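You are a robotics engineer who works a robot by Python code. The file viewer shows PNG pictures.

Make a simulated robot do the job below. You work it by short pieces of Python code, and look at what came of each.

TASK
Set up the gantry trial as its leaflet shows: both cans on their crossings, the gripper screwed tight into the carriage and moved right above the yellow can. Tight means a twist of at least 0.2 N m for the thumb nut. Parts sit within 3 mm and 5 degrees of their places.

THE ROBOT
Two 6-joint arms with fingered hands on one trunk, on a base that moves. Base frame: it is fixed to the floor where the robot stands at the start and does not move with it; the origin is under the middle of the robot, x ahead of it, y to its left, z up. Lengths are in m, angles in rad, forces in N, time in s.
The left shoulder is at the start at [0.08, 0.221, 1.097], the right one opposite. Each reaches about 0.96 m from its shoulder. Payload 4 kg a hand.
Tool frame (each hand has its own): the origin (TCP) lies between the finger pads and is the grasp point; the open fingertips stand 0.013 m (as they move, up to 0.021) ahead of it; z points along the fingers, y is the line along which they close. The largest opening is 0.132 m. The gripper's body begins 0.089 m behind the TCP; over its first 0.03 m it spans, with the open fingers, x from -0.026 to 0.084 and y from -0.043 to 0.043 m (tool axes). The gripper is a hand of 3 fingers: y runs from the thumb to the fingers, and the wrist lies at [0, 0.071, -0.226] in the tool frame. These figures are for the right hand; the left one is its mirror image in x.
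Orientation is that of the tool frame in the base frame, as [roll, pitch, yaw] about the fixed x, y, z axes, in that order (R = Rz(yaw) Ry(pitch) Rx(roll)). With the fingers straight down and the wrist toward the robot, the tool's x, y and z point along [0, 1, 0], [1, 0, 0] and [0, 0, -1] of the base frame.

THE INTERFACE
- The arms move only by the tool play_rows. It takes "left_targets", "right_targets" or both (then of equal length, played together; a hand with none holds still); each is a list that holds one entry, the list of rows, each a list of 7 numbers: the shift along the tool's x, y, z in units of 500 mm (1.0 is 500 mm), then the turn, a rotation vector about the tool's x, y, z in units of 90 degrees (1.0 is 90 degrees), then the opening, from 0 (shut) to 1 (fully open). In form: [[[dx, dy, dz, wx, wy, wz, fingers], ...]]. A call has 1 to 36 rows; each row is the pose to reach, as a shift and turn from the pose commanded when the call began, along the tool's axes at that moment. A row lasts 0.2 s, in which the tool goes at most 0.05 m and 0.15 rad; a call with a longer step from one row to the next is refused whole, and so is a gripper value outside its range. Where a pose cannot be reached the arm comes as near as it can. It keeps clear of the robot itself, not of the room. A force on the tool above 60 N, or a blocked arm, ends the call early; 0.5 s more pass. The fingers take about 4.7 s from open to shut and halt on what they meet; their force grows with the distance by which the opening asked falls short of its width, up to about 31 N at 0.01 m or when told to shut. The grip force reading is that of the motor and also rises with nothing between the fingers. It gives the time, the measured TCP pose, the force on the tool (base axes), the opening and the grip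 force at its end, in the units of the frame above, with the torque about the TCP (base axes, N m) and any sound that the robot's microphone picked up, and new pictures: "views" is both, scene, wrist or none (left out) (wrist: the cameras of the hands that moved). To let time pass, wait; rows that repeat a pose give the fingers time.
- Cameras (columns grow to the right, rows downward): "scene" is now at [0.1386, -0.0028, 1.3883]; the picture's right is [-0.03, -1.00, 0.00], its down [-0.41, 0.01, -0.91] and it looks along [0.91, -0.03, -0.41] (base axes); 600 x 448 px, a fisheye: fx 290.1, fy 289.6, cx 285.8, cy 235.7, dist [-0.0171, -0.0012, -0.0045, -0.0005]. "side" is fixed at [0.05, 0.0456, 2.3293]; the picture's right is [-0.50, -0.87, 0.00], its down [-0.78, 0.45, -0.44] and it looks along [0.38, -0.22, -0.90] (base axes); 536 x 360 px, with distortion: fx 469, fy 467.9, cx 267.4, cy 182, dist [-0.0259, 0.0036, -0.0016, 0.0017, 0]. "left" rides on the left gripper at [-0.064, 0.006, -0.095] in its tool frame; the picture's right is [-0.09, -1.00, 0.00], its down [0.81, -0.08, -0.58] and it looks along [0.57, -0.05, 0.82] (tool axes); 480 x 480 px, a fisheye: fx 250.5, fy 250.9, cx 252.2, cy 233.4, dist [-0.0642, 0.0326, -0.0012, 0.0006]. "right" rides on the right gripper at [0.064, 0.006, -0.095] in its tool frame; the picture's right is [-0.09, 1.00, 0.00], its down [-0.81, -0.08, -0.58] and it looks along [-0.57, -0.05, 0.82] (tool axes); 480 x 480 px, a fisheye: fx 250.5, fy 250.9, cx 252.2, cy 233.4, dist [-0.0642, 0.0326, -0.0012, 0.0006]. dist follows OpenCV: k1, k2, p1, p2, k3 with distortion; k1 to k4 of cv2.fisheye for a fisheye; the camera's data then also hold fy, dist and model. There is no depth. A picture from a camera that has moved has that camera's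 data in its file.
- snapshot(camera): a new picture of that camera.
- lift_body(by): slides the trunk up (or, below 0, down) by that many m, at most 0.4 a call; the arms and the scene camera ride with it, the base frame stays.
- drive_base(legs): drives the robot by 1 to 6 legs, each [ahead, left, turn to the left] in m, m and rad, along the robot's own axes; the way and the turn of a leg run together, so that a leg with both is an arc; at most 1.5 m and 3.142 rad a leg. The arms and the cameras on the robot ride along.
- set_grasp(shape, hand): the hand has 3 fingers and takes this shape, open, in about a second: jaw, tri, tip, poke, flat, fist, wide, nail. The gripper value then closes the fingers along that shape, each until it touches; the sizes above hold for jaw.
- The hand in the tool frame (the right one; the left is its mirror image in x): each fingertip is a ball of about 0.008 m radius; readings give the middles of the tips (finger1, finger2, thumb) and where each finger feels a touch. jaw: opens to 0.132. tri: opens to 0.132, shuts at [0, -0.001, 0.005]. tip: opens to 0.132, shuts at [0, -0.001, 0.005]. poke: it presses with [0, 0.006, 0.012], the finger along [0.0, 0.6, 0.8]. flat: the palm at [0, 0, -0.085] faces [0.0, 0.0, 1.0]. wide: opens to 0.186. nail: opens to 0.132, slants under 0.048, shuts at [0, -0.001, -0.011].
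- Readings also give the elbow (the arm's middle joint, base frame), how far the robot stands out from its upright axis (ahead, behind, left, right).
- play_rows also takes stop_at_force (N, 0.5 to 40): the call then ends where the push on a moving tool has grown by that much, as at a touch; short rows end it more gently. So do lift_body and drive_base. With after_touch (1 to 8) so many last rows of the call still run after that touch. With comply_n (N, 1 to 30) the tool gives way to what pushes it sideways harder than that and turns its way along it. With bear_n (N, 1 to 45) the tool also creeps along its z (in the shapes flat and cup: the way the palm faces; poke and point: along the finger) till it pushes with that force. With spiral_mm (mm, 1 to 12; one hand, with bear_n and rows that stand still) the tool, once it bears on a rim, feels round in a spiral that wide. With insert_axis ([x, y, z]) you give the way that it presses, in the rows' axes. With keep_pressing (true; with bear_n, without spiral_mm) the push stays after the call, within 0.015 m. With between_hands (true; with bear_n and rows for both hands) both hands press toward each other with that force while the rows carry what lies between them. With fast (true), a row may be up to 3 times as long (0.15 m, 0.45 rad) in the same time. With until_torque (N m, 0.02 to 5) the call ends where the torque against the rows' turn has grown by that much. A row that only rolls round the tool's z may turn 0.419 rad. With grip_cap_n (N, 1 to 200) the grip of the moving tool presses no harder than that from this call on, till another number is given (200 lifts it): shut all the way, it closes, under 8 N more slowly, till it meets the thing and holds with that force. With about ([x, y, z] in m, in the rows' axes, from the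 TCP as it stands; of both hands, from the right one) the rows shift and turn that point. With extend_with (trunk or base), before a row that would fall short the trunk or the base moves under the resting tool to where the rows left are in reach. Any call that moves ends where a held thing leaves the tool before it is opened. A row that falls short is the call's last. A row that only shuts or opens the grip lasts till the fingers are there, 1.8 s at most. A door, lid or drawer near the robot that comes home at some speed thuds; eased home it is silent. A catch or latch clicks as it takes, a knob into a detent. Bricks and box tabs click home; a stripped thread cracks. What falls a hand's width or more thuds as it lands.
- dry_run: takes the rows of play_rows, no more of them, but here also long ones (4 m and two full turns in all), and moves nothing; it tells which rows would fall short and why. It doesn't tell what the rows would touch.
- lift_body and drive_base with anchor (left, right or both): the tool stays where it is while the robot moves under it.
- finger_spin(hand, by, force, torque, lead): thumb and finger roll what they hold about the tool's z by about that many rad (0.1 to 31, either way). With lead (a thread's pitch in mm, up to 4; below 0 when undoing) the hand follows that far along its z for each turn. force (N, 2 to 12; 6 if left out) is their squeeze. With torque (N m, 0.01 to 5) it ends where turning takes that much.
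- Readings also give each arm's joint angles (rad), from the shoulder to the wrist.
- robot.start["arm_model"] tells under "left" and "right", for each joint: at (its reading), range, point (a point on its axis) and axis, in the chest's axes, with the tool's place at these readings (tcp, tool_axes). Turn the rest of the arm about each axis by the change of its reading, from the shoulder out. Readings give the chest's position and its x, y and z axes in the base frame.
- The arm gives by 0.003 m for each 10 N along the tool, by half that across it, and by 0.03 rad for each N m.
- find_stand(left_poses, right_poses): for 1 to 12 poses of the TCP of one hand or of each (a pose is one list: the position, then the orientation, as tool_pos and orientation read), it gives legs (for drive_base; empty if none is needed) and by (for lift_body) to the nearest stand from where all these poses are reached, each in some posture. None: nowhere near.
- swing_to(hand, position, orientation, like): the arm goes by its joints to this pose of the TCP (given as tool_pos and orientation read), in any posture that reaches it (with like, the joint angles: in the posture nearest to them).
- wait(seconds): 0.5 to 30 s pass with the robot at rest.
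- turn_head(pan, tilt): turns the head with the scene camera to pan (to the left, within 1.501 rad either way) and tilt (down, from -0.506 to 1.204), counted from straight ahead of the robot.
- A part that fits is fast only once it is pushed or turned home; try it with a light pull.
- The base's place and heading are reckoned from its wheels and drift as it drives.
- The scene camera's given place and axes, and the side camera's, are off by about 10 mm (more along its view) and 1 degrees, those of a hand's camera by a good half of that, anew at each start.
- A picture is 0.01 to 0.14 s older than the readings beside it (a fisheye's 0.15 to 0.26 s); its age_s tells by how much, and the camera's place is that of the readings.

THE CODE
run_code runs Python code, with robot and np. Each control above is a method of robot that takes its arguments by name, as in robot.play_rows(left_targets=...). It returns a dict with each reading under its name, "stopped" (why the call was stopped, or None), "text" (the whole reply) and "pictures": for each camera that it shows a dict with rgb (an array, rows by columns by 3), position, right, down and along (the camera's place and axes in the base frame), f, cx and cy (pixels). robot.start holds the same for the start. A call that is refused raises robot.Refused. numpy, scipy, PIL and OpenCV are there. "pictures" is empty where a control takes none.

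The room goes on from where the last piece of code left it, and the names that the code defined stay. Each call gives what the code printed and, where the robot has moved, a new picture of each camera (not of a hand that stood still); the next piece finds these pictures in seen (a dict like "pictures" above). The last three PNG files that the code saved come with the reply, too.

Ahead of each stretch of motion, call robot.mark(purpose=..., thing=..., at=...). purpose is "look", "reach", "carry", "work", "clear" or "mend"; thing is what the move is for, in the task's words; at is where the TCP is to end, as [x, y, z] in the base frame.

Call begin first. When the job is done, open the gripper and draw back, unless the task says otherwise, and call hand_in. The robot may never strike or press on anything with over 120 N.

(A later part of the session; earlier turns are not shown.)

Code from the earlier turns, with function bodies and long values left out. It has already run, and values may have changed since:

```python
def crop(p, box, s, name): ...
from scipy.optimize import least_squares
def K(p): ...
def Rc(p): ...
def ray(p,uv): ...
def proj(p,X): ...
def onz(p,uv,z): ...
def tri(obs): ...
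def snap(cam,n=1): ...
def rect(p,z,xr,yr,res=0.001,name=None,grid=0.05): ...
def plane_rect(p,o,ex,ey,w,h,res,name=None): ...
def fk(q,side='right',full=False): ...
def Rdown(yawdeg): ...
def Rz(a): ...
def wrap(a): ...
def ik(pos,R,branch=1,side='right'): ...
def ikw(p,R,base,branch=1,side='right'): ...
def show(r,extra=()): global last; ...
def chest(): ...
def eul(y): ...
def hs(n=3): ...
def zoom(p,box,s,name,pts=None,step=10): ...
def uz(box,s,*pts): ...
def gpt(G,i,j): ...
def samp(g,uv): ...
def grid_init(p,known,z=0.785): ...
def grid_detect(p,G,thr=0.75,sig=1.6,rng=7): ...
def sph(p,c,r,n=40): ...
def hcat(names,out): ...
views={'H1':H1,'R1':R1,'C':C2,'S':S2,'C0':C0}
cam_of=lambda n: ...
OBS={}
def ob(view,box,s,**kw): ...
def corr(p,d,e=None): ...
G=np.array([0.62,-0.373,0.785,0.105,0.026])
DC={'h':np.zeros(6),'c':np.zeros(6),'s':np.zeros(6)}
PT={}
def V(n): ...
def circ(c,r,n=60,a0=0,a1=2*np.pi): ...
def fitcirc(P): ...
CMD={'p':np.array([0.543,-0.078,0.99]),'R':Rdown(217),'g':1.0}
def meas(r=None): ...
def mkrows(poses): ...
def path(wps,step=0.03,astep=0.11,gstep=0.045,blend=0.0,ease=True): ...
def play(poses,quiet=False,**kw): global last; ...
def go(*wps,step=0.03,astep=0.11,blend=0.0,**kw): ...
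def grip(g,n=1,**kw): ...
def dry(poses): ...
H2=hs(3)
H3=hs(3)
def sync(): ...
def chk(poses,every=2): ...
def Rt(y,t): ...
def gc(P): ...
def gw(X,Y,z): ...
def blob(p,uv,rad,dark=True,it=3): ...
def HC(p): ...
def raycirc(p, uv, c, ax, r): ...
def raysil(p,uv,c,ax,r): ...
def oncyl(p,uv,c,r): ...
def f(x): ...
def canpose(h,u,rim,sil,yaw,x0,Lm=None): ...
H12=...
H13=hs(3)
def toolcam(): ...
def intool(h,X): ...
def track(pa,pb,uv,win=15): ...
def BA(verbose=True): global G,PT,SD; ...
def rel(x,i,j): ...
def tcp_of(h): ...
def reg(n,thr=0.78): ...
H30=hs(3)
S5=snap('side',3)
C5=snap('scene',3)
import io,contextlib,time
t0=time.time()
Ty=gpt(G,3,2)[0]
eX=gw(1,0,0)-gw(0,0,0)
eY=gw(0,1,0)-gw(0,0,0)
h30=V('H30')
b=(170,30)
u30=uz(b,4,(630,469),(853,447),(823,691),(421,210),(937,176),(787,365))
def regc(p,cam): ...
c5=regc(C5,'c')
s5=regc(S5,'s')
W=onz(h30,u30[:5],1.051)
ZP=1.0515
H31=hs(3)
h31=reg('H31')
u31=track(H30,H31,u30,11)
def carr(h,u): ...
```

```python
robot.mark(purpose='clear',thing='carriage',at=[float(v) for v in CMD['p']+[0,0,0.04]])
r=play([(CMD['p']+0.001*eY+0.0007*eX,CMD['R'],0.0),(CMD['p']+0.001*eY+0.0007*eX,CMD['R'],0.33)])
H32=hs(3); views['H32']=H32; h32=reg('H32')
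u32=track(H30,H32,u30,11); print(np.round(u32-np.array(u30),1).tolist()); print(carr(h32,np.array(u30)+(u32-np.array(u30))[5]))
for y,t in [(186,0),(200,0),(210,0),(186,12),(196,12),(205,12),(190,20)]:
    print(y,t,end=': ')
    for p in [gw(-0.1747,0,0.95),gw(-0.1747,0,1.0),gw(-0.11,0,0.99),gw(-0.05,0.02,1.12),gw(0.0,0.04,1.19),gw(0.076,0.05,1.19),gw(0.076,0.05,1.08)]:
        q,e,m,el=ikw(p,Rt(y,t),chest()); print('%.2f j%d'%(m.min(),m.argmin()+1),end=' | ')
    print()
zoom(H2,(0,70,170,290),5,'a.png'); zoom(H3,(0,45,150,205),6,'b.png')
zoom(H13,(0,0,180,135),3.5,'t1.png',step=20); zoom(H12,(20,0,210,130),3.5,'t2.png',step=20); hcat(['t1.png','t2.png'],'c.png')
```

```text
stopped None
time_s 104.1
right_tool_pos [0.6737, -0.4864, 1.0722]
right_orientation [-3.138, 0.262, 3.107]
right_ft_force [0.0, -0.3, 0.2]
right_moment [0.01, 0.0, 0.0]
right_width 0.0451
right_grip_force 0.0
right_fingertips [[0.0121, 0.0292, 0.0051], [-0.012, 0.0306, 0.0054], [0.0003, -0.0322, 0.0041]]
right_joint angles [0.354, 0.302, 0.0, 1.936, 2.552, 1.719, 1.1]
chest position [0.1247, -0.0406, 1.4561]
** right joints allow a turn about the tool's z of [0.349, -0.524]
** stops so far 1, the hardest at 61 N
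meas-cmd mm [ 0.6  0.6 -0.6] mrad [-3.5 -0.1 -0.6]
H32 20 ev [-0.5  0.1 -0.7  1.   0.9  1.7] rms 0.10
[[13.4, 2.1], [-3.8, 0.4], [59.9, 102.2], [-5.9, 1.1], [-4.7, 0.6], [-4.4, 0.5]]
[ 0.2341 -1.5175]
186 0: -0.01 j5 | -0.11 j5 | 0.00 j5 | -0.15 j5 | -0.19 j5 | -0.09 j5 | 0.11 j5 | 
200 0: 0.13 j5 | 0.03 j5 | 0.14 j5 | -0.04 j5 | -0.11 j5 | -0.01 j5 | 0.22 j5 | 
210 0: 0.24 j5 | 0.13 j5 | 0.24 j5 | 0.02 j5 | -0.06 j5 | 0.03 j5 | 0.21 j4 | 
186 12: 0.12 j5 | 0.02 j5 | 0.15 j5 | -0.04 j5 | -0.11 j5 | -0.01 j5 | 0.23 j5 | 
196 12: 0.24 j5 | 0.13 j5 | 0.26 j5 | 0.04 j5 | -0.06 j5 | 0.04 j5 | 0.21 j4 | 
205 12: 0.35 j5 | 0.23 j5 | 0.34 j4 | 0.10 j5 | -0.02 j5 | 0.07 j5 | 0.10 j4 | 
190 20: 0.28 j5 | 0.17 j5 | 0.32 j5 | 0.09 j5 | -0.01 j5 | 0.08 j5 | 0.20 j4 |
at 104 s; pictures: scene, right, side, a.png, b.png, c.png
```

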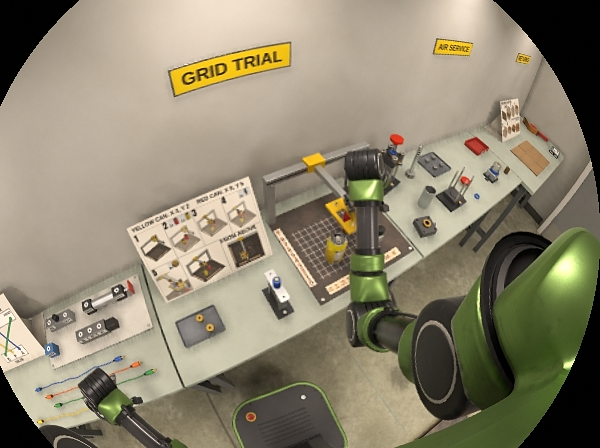

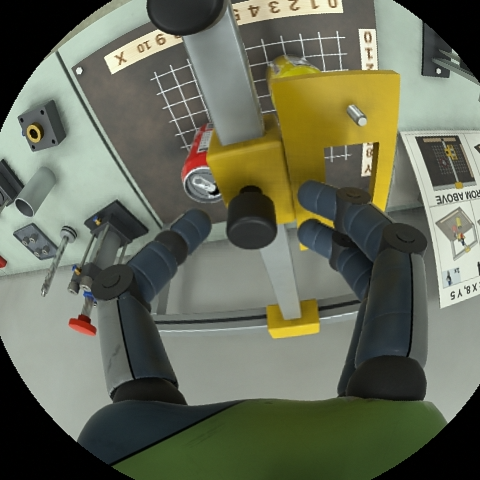

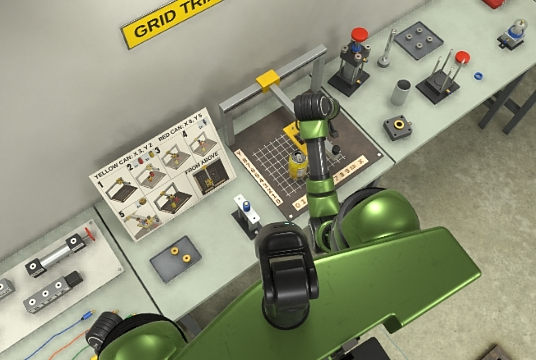

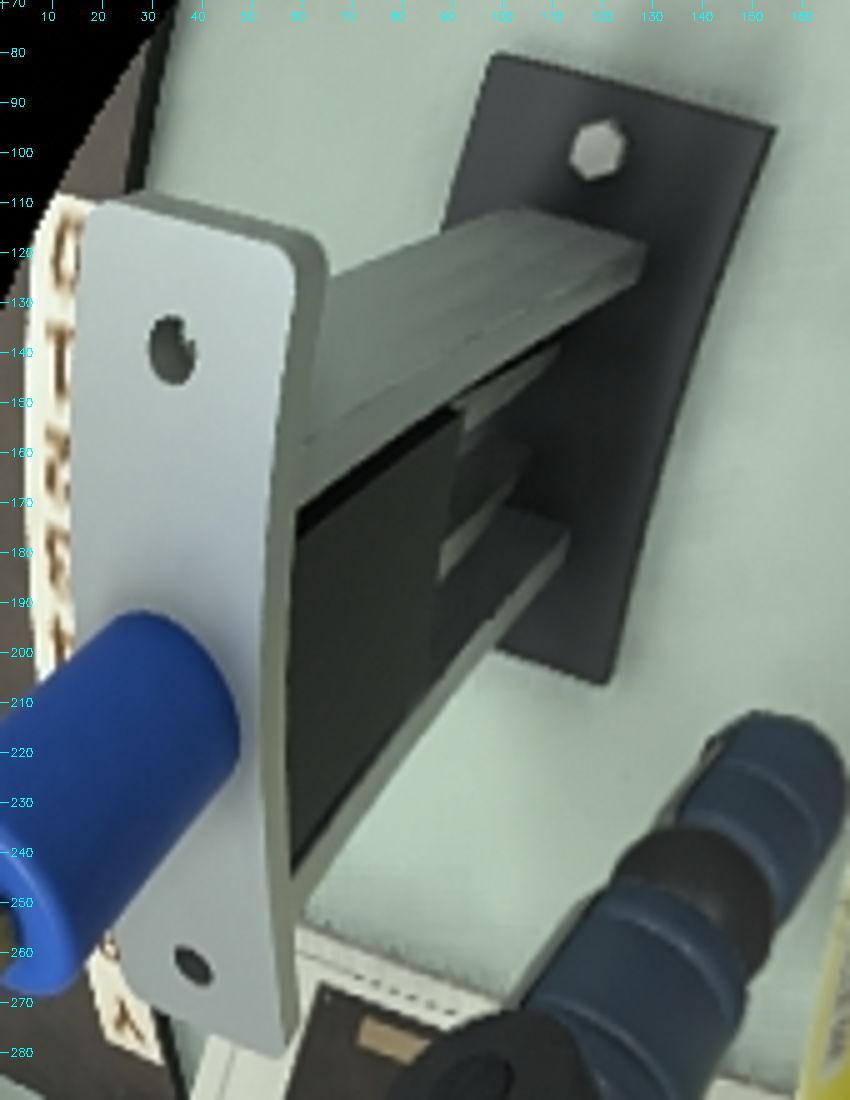

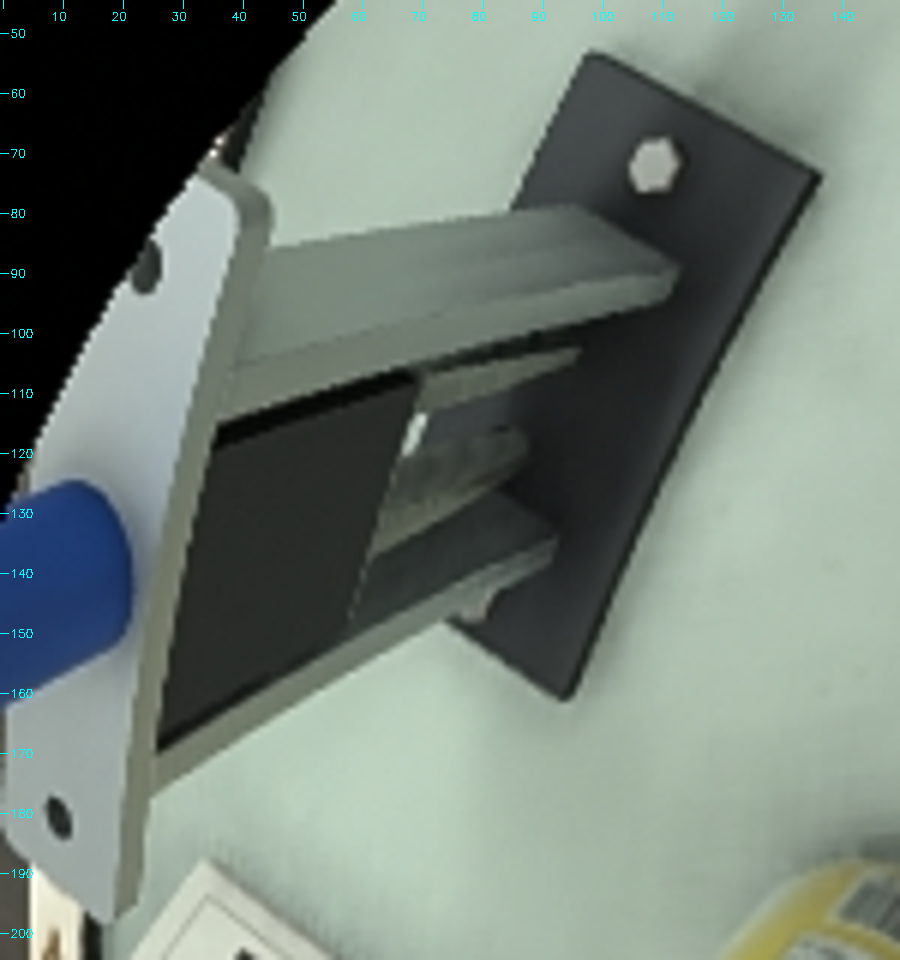

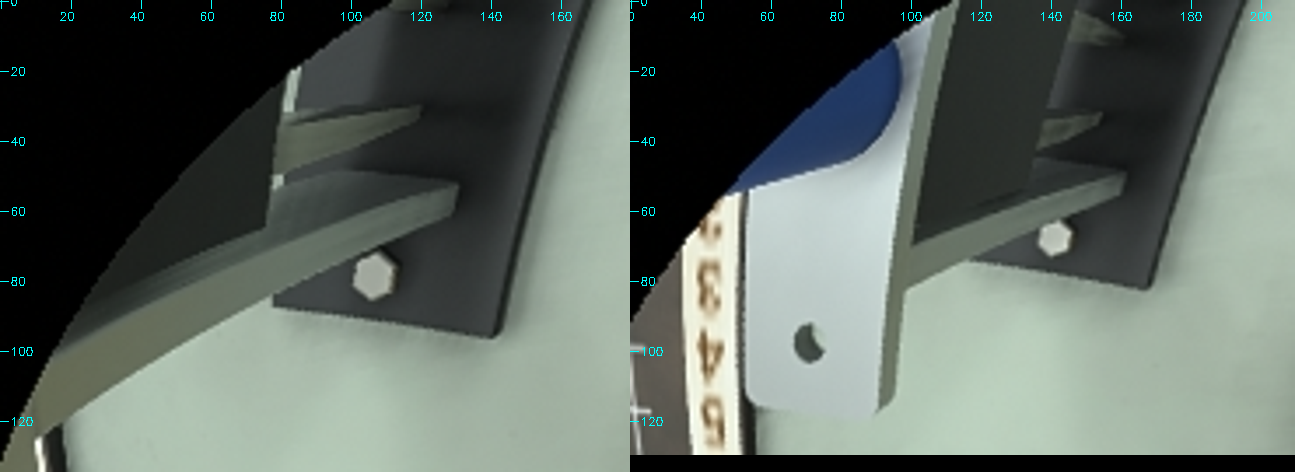

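```python
h2,h3,h12,h1=V('H2'),V('H3'),V('H12'),V('H1')
for nm,o in {'box near':[(h2,uz((0,70),5,(462,405))[0]),(h3,uz((0,45),6,(420,370))[0]),(h1,uz((50,60),6,(607,408))[0])],
 'box far':[(h3,uz((0,45),6,(349,625))[0]),(h12,uz((20,0),3.5,(401,189))[0])],
 'jaw near':[(h2,uz((0,70),5,(559,347))[0]),(h3,uz((0,45),6,(579,351))[0]),(h12,uz((20,0),3.5,(494,36))[0])],
 'jaw far':[(h3,uz((0,45),6,(527,448))[0]),(h12,uz((20,0),3.5,(471,116))[0])],
 'post far in':[(h3,uz((0,45),6,(557,537))[0]),(h12,uz((20,0),3.5,(495,172))[0])]}.items():
    X,e=tri(o); print(nm,gc(X)[0]-[-0.1747,-0.0004,0.9275],e)
print(gc(onz(h1,uz((50,60),6,(333,215),(536,262),(440,204),(380,950),(330,528),(412,620),(384,310),(432,312)),0.9275))-[-0.1747,-0.0004,0.9275])
for ch in (1.456,1.50,1.55):
  for y,t in [(192,0),(190,10),(190,20)]:
    print(ch,y,t,end=': ')
    for p in [gw(-0.1747,0,0.95),gw(-0.1747,0,1.06),gw(-0.05,0.04,1.13),gw(0.02,0.05,1.19),gw(0.076,0.05,1.19),gw(0.076,0.05,1.08)]:
        q,e,m,el=ikw(p,Rt(y,t),chest()[:2]+(ch,)); print('%.2f j%d'%(m.min(),m.argmin()+1),end=' | ')
    print()
  for y in (215,235): print('nut',ikw((0.617,0.078,0.818),Rt(y,0),chest()[:2]+(ch,))[1:3])
```

```text
box near [-0.014  -0.0223 -0.0511] [array([-0.3,  0.3]), array([0.1, 0.6]), array([ 0.1, -0.8])]
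box far [-0.0151  0.0227 -0.0522] [array([0.1, 0.1]), array([-0.2, -0.1])]
jaw near [-0.0057 -0.012  -0.1117] [array([0., 0.]), array([-0.2, -0.3]), array([0.4, 0.3])]
jaw far [-0.0052  0.0102 -0.1107] [array([0.4, 0.6]), array([-0.7, -0.5])]
post far in [-0.0152  0.0262 -0.1176] [array([-0.1, -0.2]), array([0.2, 0.2])]
[[ 0.015  -0.051   0.    ]
 [-0.0152 -0.0526  0.    ]
 [ 0.0001 -0.056   0.    ]
 [-0.0153  0.0508  0.    ]
 [ 0.0041 -0.0109  0.    ]
 [-0.0114 -0.0025  0.    ]
 [ 0.0036 -0.0412  0.    ]
 [-0.0033 -0.0428  0.    ]]
1.456 192 0: 0.05 j5 | -0.17 j5 | -0.11 j5 | -0.12 j5 | -0.05 j5 | 0.16 j5 | 
1.456 190 10: 0.14 j5 | -0.09 j5 | -0.04 j5 | -0.07 j5 | -0.01 j5 | 0.23 j5 | 
1.456 190 20: 0.28 j5 | 0.04 j5 | 0.08 j5 | 0.02 j5 | 0.08 j5 | 0.20 j4 | 
nut (np.float64(3.1314128142880366e-11), array([1.0504, 1.6499, 0.6452, 0.4002, 0.4596, 1.1462]))
nut (np.float64(1.4873333187342092e-08), array([1.0489, 1.5714, 0.7983, 0.426 , 0.6356, 1.4479]))
1.5 192 0: 0.14 j5 | -0.09 j5 | -0.02 j5 | -0.04 j5 | 0.03 j5 | 0.25 j5 | 
1.5 190 10: 0.24 j5 | 0.00 j5 | 0.06 j5 | 0.02 j5 | 0.08 j5 | 0.28 j4 | 
1.5 190 20: 0.38 j5 | 0.14 j5 | 0.19 j5 | 0.12 j5 | 0.19 j5 | 0.20 j4 | 
nut (np.float64(5.588235223503249e-08), array([1.0503, 1.5481, 0.3277, 0.4149, 0.6267, 1.0087]))
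nut (np.float64(7.149775966238256e-09), array([1.0488, 1.6332, 0.5631, 0.4571, 0.766 , 1.3293]))
1.55 192 0: 0.25 j5 | 0.02 j5 | 0.08 j5 | 0.05 j5 | 0.12 j5 | 0.35 j4 | 
1.55 190 10: 0.35 j5 | 0.11 j5 | 0.17 j5 | 0.13 j5 | 0.20 j5 | 0.28 j4 | 
1.55 190 20: 0.48 j4 | 0.25 j5 | 0.31 j5 | 0.25 j5 | 0.20 j4 | 0.20 j4 | 
nut (np.float64(0.023523858354419135), array([1.0502, 1.4441, 0.0017, 0.456 , 0.7946, 0.8576]))
nut (np.float64(0.00573728607331533), array([1.0487, 1.4672, 0.002 , 0.578 , 1.009 , 1.0552]))
at 104 s; pictures: none, as the robot has not moved
```

```python
r=robot.lift_body(by=0.042); show(r); CMD['p']=CMD['p']+[0,0,0.042]; print(meas()[0]-CMD['p'])
H33=hs(3); views['H33']=H33; h33=reg('H33')
zoom(H33,(200,30,400,250),5,'b.png',proj(h33,[Ty*[1,1,0]+[0,0,ZP]+a*0.0155*eX+b_*0.0225*eY for a in (-1,1) for b_ in (-1,1)]))
GY=np.degrees(G[3])+180
Rg=Rt(GY+4,18); gcen=(PT['ghn']+PT['ghf'])/2; pg=gcen+[0,0,0.021]-Rg@np.array([0,0,0.0045])
ps=path([(CMD['p']+[-0.004,0.03,0.012],None,0.34),(gw(-0.05,0.02,1.11),Rt(186,17),0.36),(gw(-0.16,-0.01,1.045),Rg,0.36),(pg+[-0.008,-0.001,0.052],Rg,0.36)],0.035,0.11,blend=2)
chk(ps); d=robot.dry_run(right_targets=[mkrows(ps)])['text']; print(d)
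if 'every row' in d:
    robot.mark(purpose='reach',thing='gripper',at=[float(v) for v in pg])
    r=play(ps)
    H34=hs(3); views['H34']=H34; h34=reg('H34')
    zoom(H34,(170,70,350,270),5,'a.png',np.vstack([proj(h34,[PT[k] for k in ('ghn','ghf','hexa','sbolt')]),proj(h34,circ(gcen,0.012))]))
    S6=snap('side',3); C6=snap('scene',3)
```

```text
stopped None
time_s 105.3
right_tool_pos [0.6735, -0.4862, 1.114]
right_orientation [-3.138, 0.262, 3.108]
right_ft_force [-0.4, 0.2, 0.4]
right_moment [0.01, 0.01, 0.01]
right_width 0.0451
right_grip_force 0.2
right_fingertips [[0.0121, 0.0292, 0.0051], [-0.012, 0.0306, 0.0054], [0.0003, -0.0322, 0.0041]]
right_joint angles [0.354, 0.302, 0.0, 1.936, 2.553, 1.721, 1.1]
chest position [0.1246, -0.0397, 1.4974]
** stops so far 1, the hardest at 61 N
[ 0.0004  0.0008 -0.0008]
H33 28 ev [-0.3  0.3 -1.4  0.7  1.   1.3] rms 0.11
[ 0.672 -0.479  1.118] [0.34 0.3  1.95 2.54 1.74 1.1 ] 0.000 m 0.27 j5 [ 0.34 -0.31  1.15]
[ 0.659 -0.426  1.123] [0.23 0.24 2.05 2.5  1.8  1.13] 0.000 m 0.20 j5 [ 0.33 -0.29  1.14]
[ 0.639 -0.363  1.116] [0.1  0.14 2.16 2.47 1.84 1.18] 0.000 m 0.17 j5 [ 0.29 -0.27  1.13]
[ 0.619 -0.302  1.104] [-0.06  0.06  2.22  2.42  1.86  1.27] 0.000 m 0.15 j5 [ 0.26 -0.26  1.13]
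[ 0.598 -0.247  1.073] [-0.23 -0.04  2.22  2.39  1.85  1.42] 0.000 m 0.16 j5 [ 0.23 -0.26  1.12]
[ 0.581 -0.201  1.033] [-0.38 -0.1   2.16  2.37  1.82  1.59] 0.000 m 0.18 j5 [ 0.2  -0.26  1.12]
[ 0.579 -0.188  1.005] [-0.42 -0.12  2.09  2.37  1.78  1.68] 0.000 m 0.22 j5 [ 0.2  -0.26  1.12]
every row is in reach
right fingertips at the last pose, as now bent (base frame): [[0.564, -0.161, 0.996], [0.586, -0.156, 1.004], [0.586, -0.219, 1.001]]
stopped None
time_s 109.0
right_tool_pos [0.5781, -0.1868, 1.0044]
right_orientation [3.141, 0.314, -2.966]
right_ft_force [0.2, -0.2, 0.2]
right_moment [0.0, 0.0, -0.04]
right_width 0.0478
right_grip_force 0.0
right_fingertips [[0.0118, 0.0319, 0.0046], [-0.0113, 0.0308, 0.005], [0.0003, -0.0322, 0.0041]]
right_joint angles [-0.415, -0.119, 0.0, 2.093, 2.372, 1.785, 1.677]
chest position [0.1245, -0.0392, 1.4977]
** right joints allow a turn about the tool's z of [0.349, -1.222]
** stops so far 1, the hardest at 61 N
meas-cmd mm [-0.6  1.2 -0.4] mrad [ 0.5  0.3 -3.3]
H34 60 ev [-0.4  1.2  1.3  0.6  2.6  0.4] rms 0.13
at 109 s; pictures: scene, right, left, side, b.png, a.png
```

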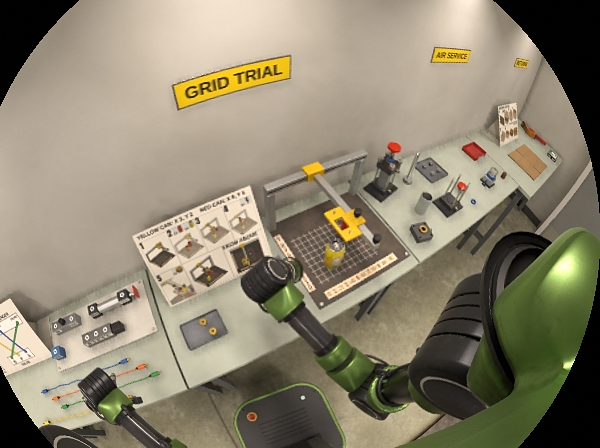

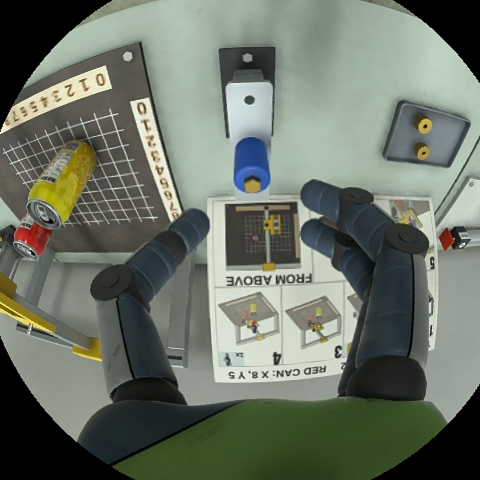

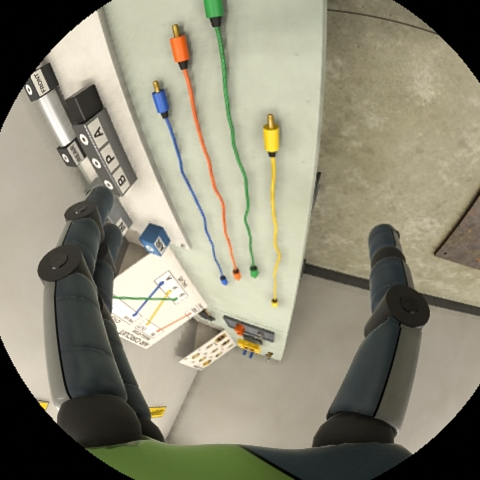

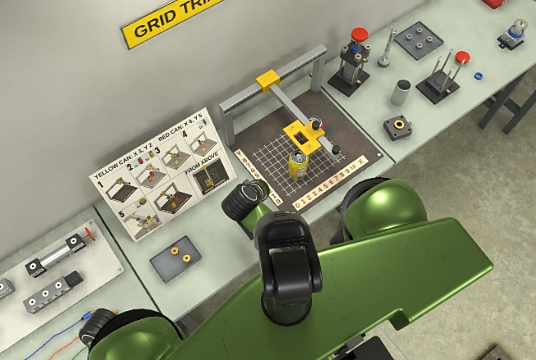

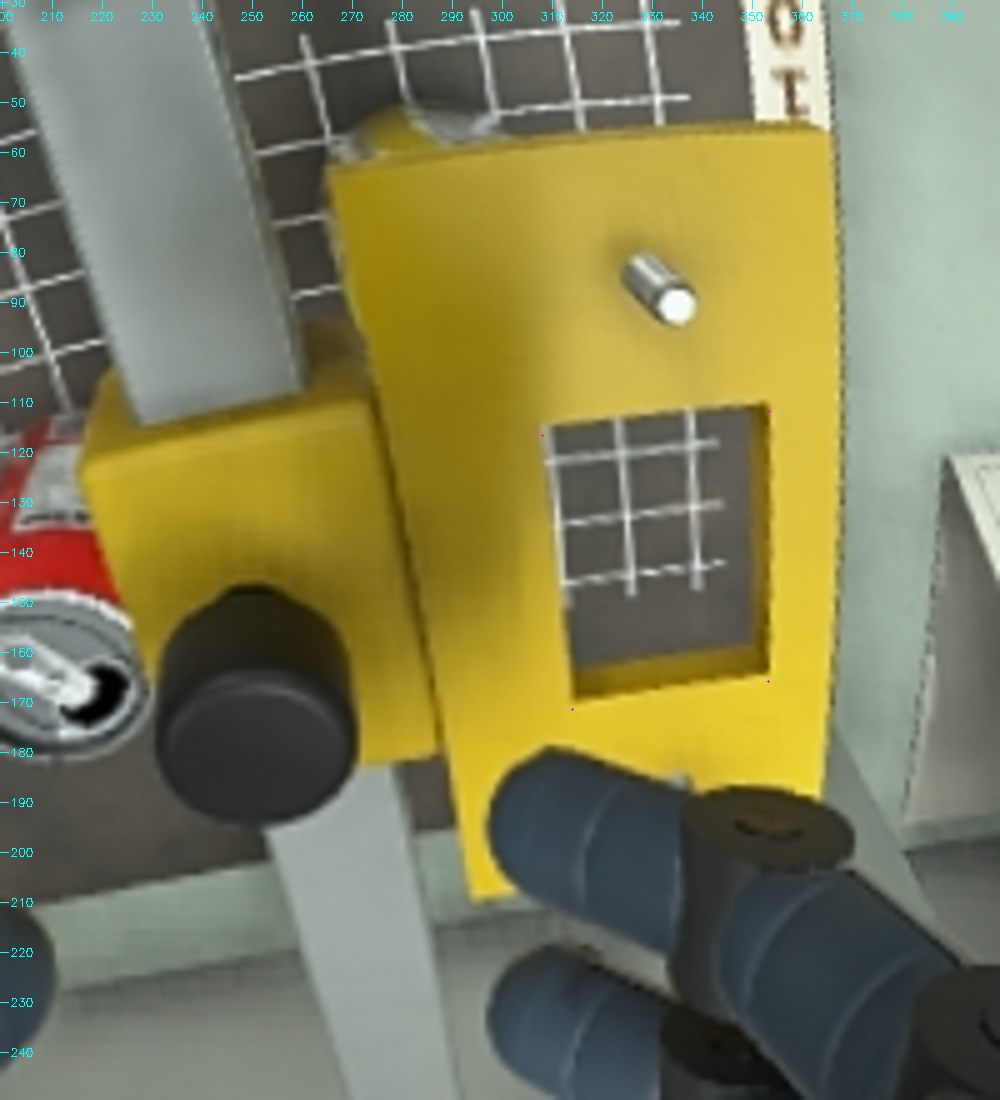

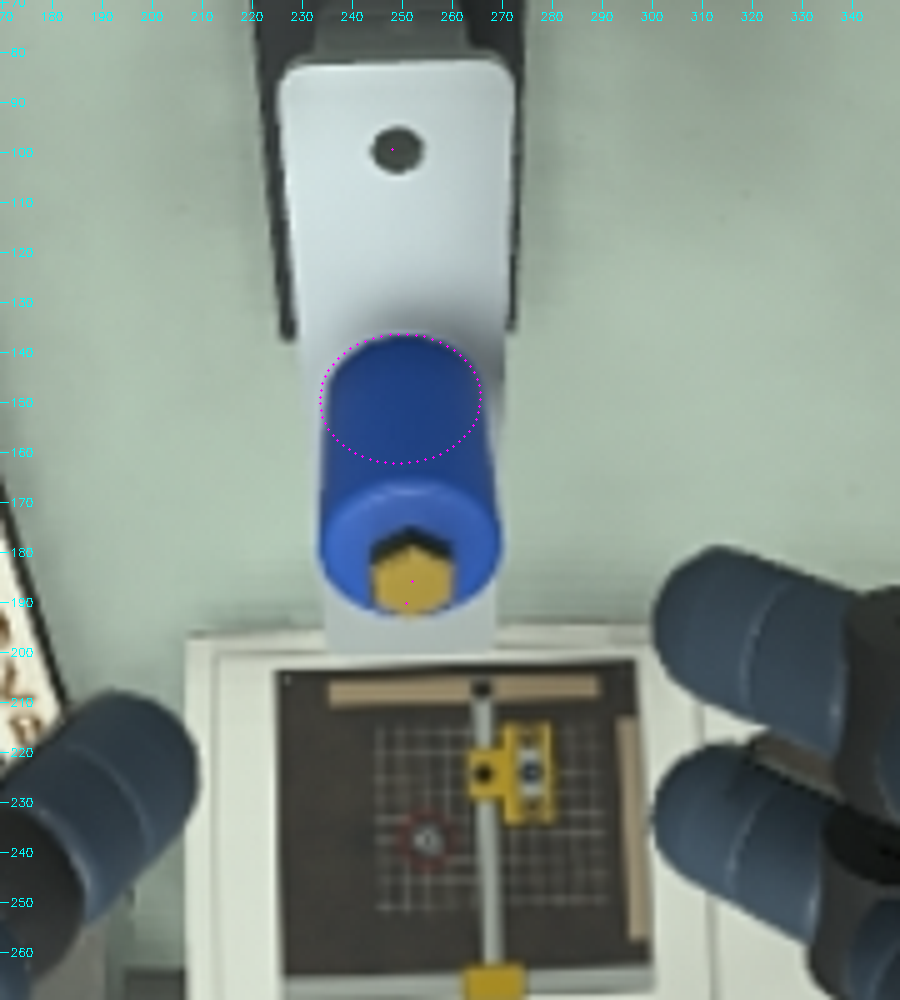

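```python
print(tcp_of(h34)[0]-CMD['p'])
ob('H34',(170,70),5,ghn=(397,150),hexa=(412,581))
for k in ('nut1','nut2'): OBS[('H34',k)]=blob(H34,proj(h34,PT[k])[0],4)
pg2=pg-0.7*(tcp_of(h34)[0]-CMD['p'])+[0,0.0005,0]
r=go((pg2,None,0.27),step=0.012,stop_at_force=5)
H35=hs(3); views['H35']=H35; h35=reg('H35'); print(intool(h35,gcen+[0,0,0.021]))
zoom(H35,(180,70,340,280),5,'a.png',np.vstack([proj(h35,[PT[k] for k in ('ghn','ghf','hexa','sbolt')]),proj(h35,circ(gcen,0.012))]))
```

```text
[0.0011 0.0014 0.0018]
stopped None
time_s 111.8
right_tool_pos [0.5867, -0.1871, 0.9512]
right_orientation [3.141, 0.315, -2.963]
right_ft_force [-0.3, 0.4, 0.4]
right_moment [-0.01, 0.02, 0.01]
right_width 0.0361
right_grip_force 0.0
right_fingertips [[0.012, 0.0264, 0.0052], [-0.0122, 0.0252, 0.0051], [0.0002, -0.0274, 0.0041]]
right_joint angles [-0.407, -0.134, 0.0, 1.948, 2.391, 1.663, 1.784]
chest position [0.1245, -0.0393, 1.4977]
** right joints allow a turn about the tool's z of [0.524, -1.222]
** stops so far 1, the hardest at 61 N
meas-cmd mm [ 0.7  0.4 -0.4] mrad [ 0.7 -0.7 -0.3]
H35 57 ev [-0.2  0.2  2.  -1.2  4.5  0.7] rms 0.15
[0.0001 0.0003 0.0053]
at 112 s; pictures: scene, right, side, a.png
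```

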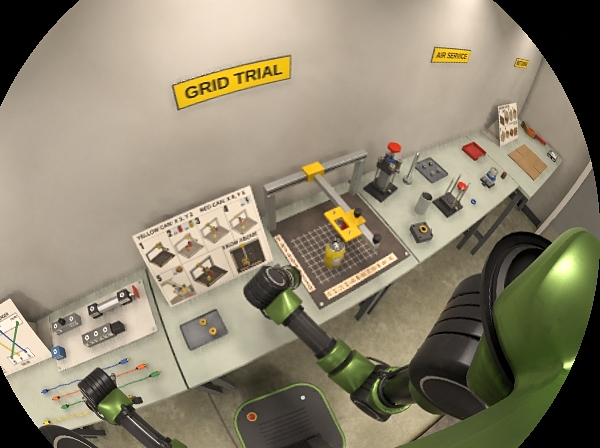

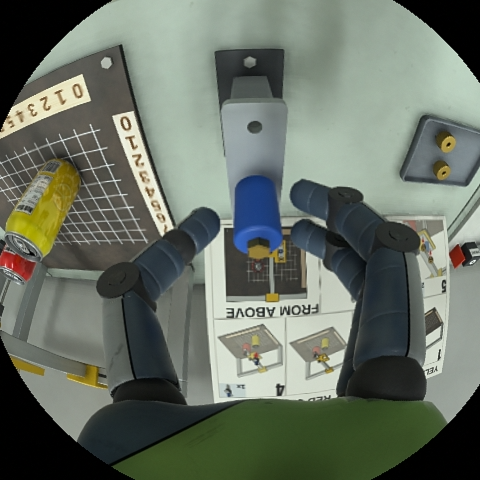

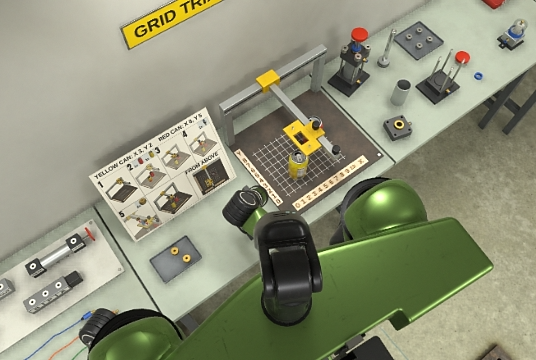

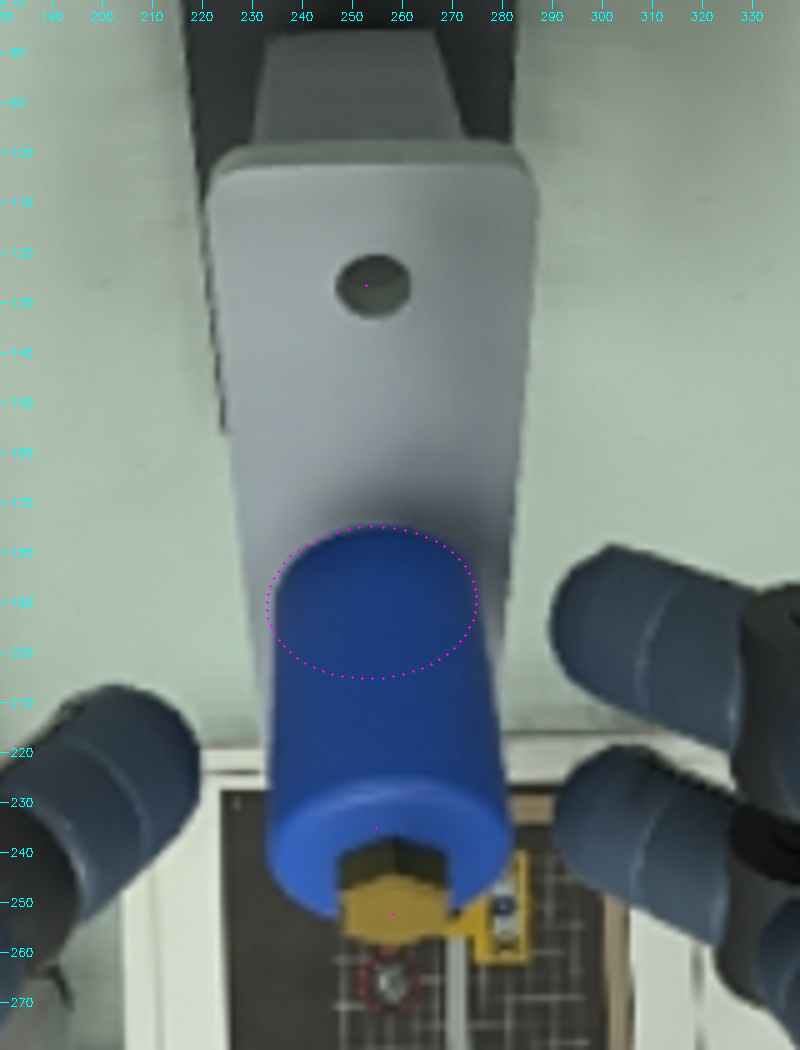

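```python
ob('H35',(180,70),5,ghn=(373,286),hexa=(393,911))
r=grip(0,2,grip_cap_n=20)
H36=hs(2)
robot.mark(purpose='carry',thing='gripper',at=[float(Ty[0]),float(Ty[1]),1.08])
if 0.012<r['right_width']<0.026:
    r=go((CMD['p']+[0,0,0.062],None),step=0.012)
    H37=hs(3); views['H37']=H37; h37=reg('H37')
    zoom(H36,(190,70,330,280),4,'t1.png'); zoom(H37,(190,70,330,280),4,'t2.png'); hcat(['t1.png','t2.png'],'a.png')
```

```text
stopped None
time_s 113.3
right_tool_pos [0.5866, -0.187, 0.9507]
right_orientation [3.139, 0.312, -2.966]
right_ft_force [0.3, -0.6, -0.1]
right_moment [0.01, 0.06, 0.0]
right_width 0.0185
right_grip_force 19.9
right_fingertips [[0.0125, 0.0131, 0.0054], [-0.0119, 0.0158, 0.0054], [0.0001, -0.0162, 0.0038]]
right_joint angles [-0.405, -0.134, 0.0, 1.946, 2.391, 1.663, 1.784]
chest position [0.1246, -0.0392, 1.4977]
** left_mean force [-0.01, 0.04, -0.09]
** right_mean force [0.12, 0.2, 0.22]
** right_touch [[0.008, 0.0093, 0.0073], [-0.0091, 0.0104, 0.0036], [-0.0011, -0.0117, 0.0035]]
** right joints allow a turn about the tool's z of [0.524, -1.222]
** stops so far 1, the hardest at 61 N
meas-cmd mm [ 0.6  0.5 -0.9] mrad [ 2.   2.6 -2.7]
stopped None
time_s 115.2
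right_tool_pos [0.5861, -0.1879, 1.0135]
right_orientation [3.141, 0.313, -2.963]
right_ft_force [-0.4, -0.7, -2.5]
right_moment [0.04, 0.01, -0.01]
right_width 0.0184
right_grip_force 19.3
right_fingertips [[0.0125, 0.0131, 0.0054], [-0.0119, 0.0158, 0.0054], [0.0001, -0.0162, 0.0038]]
right_joint angles [-0.407, -0.096, 0.0, 2.098, 2.37, 1.799, 1.653]
chest position [0.1248, -0.0393, 1.4977]
** right_touch [[0.0087, 0.0091, 0.0063], [-0.0099, 0.0102, 0.0039], [-0.0009, -0.0113, 0.003]]
** right joints allow a turn about the tool's z of [0.349, -1.222]
** stops so far 1, the hardest at 61 N
meas-cmd mm [ 0.1 -0.4 -0.1] mrad [ 0.3  1.2 -0.3]
H37 64 ev [ 1.1 -0.2 -0.1  1.1  1.   1.1] rms 0.13
at 115 s; pictures: scene, right, side, a.png
```

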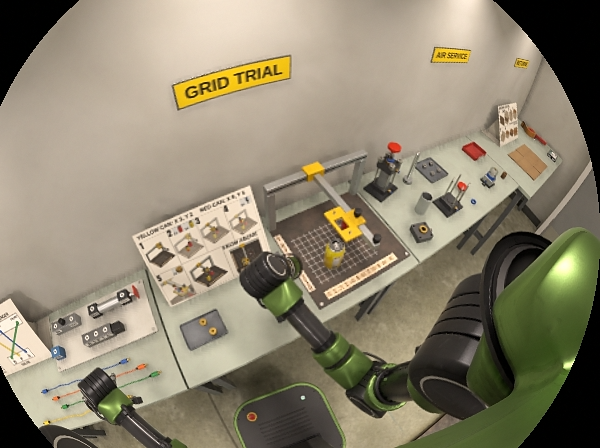

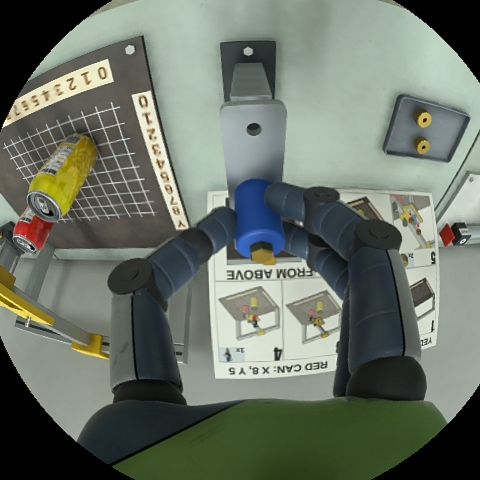

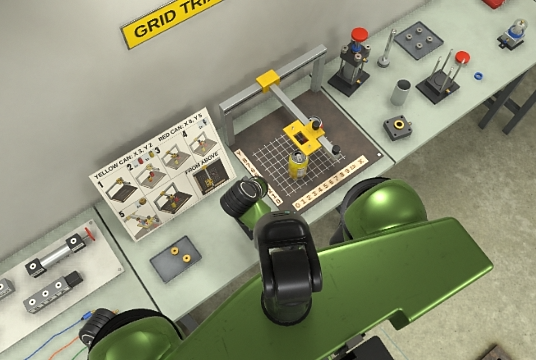

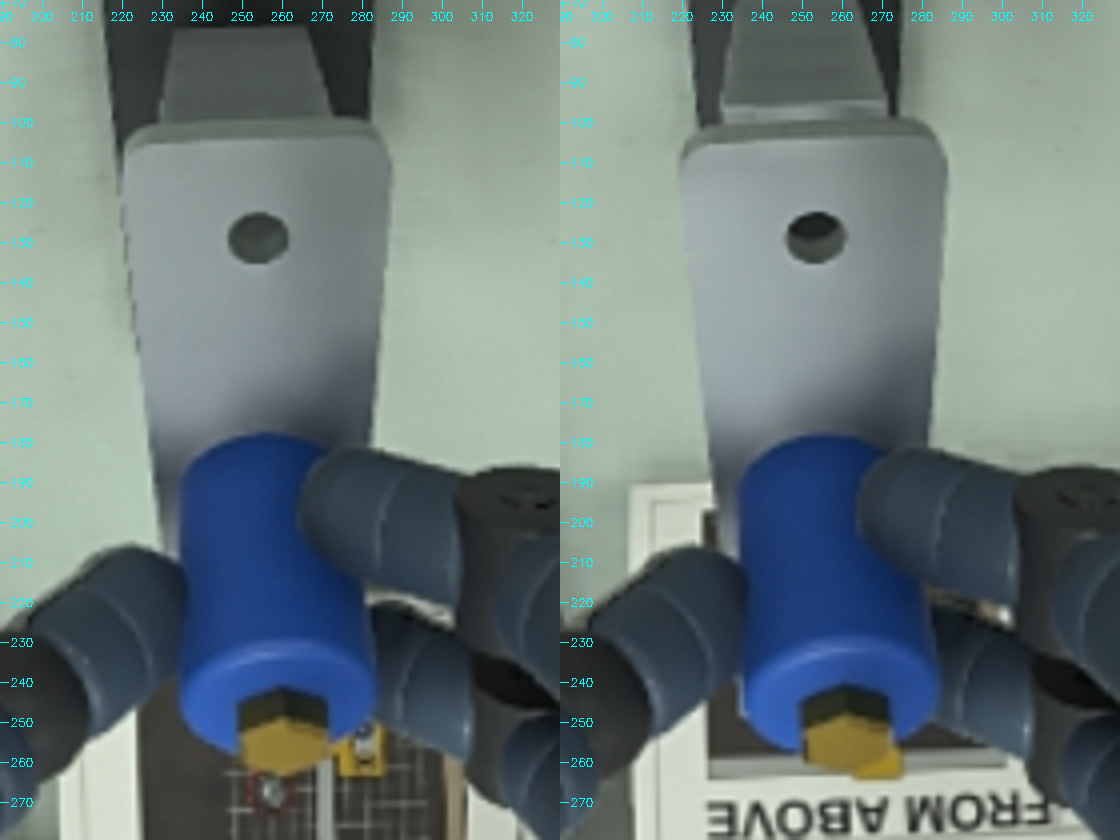

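```python
cw=gw(3*G[4]-0.0002,2*G[4]-0.0014,ZP)
offg=pg2-gcen
top_=cw+offg+[0,0,0.125]
ps=path([(CMD['p']+[0.004,-0.004,0.055],None),(gw(-0.07,0.04,1.15),None),(gw(0.0,0.048,top_[2]+0.004),None),(top_,None)],0.028,0.11,blend=2)
chk(ps); d=robot.dry_run(right_targets=[mkrows(ps)])['text']; print(d)
if 'every row' in d:
    r=play(ps)
    H38=hs(3); views['H38']=H38; h38=reg('H38')
    zoom(H38,(180,30,330,280),4.4,'a.png')
    C7=snap('scene',3); c7=regc(C7,'c'); zoom(C7,(300,170,400,260),10,'b.png')
```

```text
[ 0.586 -0.188  1.021] [-0.4  -0.09  2.11  2.37  1.81  1.64] 0.000 m 0.20 j5 [ 0.21 -0.26  1.12]
[ 0.592 -0.196  1.065] [-0.38 -0.04  2.19  2.35  1.89  1.52] 0.000 m 0.12 j5 [ 0.23 -0.25  1.12]
[ 0.61  -0.229  1.101] [-0.26  0.03  2.23  2.37  1.91  1.37] 0.000 m 0.10 j5 [ 0.25 -0.25  1.12]
[ 0.63  -0.268  1.134] [-0.14  0.12  2.25  2.4   1.92  1.22] 0.000 m 0.09 j5 [ 0.29 -0.25  1.13]
[ 0.645 -0.309  1.168] [-0.02  0.21  2.25  2.45  1.94  1.09] 0.000 m 0.07 j5 [ 0.32 -0.26  1.14]
[ 0.654 -0.352  1.198] [0.09 0.3  2.24 2.5  1.96 0.98] 0.000 m 0.05 j5 [ 0.35 -0.27  1.15]
[ 0.66  -0.404  1.202] [0.23 0.34 2.2  2.59 1.91 0.92] 0.000 m 0.10 j5 [ 0.36 -0.3   1.16]
[ 0.663 -0.431  1.201] [0.29 0.35 2.17 2.63 1.87 0.9 ] 0.000 m 0.13 j5 [ 0.36 -0.31  1.16]
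every row is in reach
right fingertips at the last pose, as now bent (base frame): [[0.65, -0.42, 1.192], [0.672, -0.413, 1.199], [0.666, -0.447, 1.197]]
stopped None
time_s 119.4
right_tool_pos [0.6641, -0.4307, 1.2012]
right_orientation [3.139, 0.313, -2.964]
right_ft_force [0.3, -0.3, -2.6]
right_moment [-0.03, 0.02, 0.01]
right_width 0.0183
right_grip_force 19.9
right_fingertips [[0.0125, 0.0131, 0.0054], [-0.0119, 0.0158, 0.0054], [0.0001, -0.0162, 0.0038]]
right_joint angles [0.291, 0.356, 0.0, 2.171, 2.63, 1.881, 0.895]
chest position [0.1236, -0.0411, 1.4979]
** right_touch [[0.0091, 0.009, 0.006], [-0.0089, 0.0113, 0.0034], [-0.0007, -0.0103, 0.003]]
** right joints allow a turn about the tool's z of [0.175, -0.349]
** stops so far 1, the hardest at 61 N
meas-cmd mm [1.3 0.5 0.7] mrad [ 2.2  1.6 -0.7]
H38 24 ev [-0.2 -0.7 -0.2 -2.1  0.4 -1. ] rms 0.12
43 [ 0.2 -0.1 -0.2 -0.7  1.2  1.3]
at 119 s; pictures: scene, right, side, a.png, b.png
```

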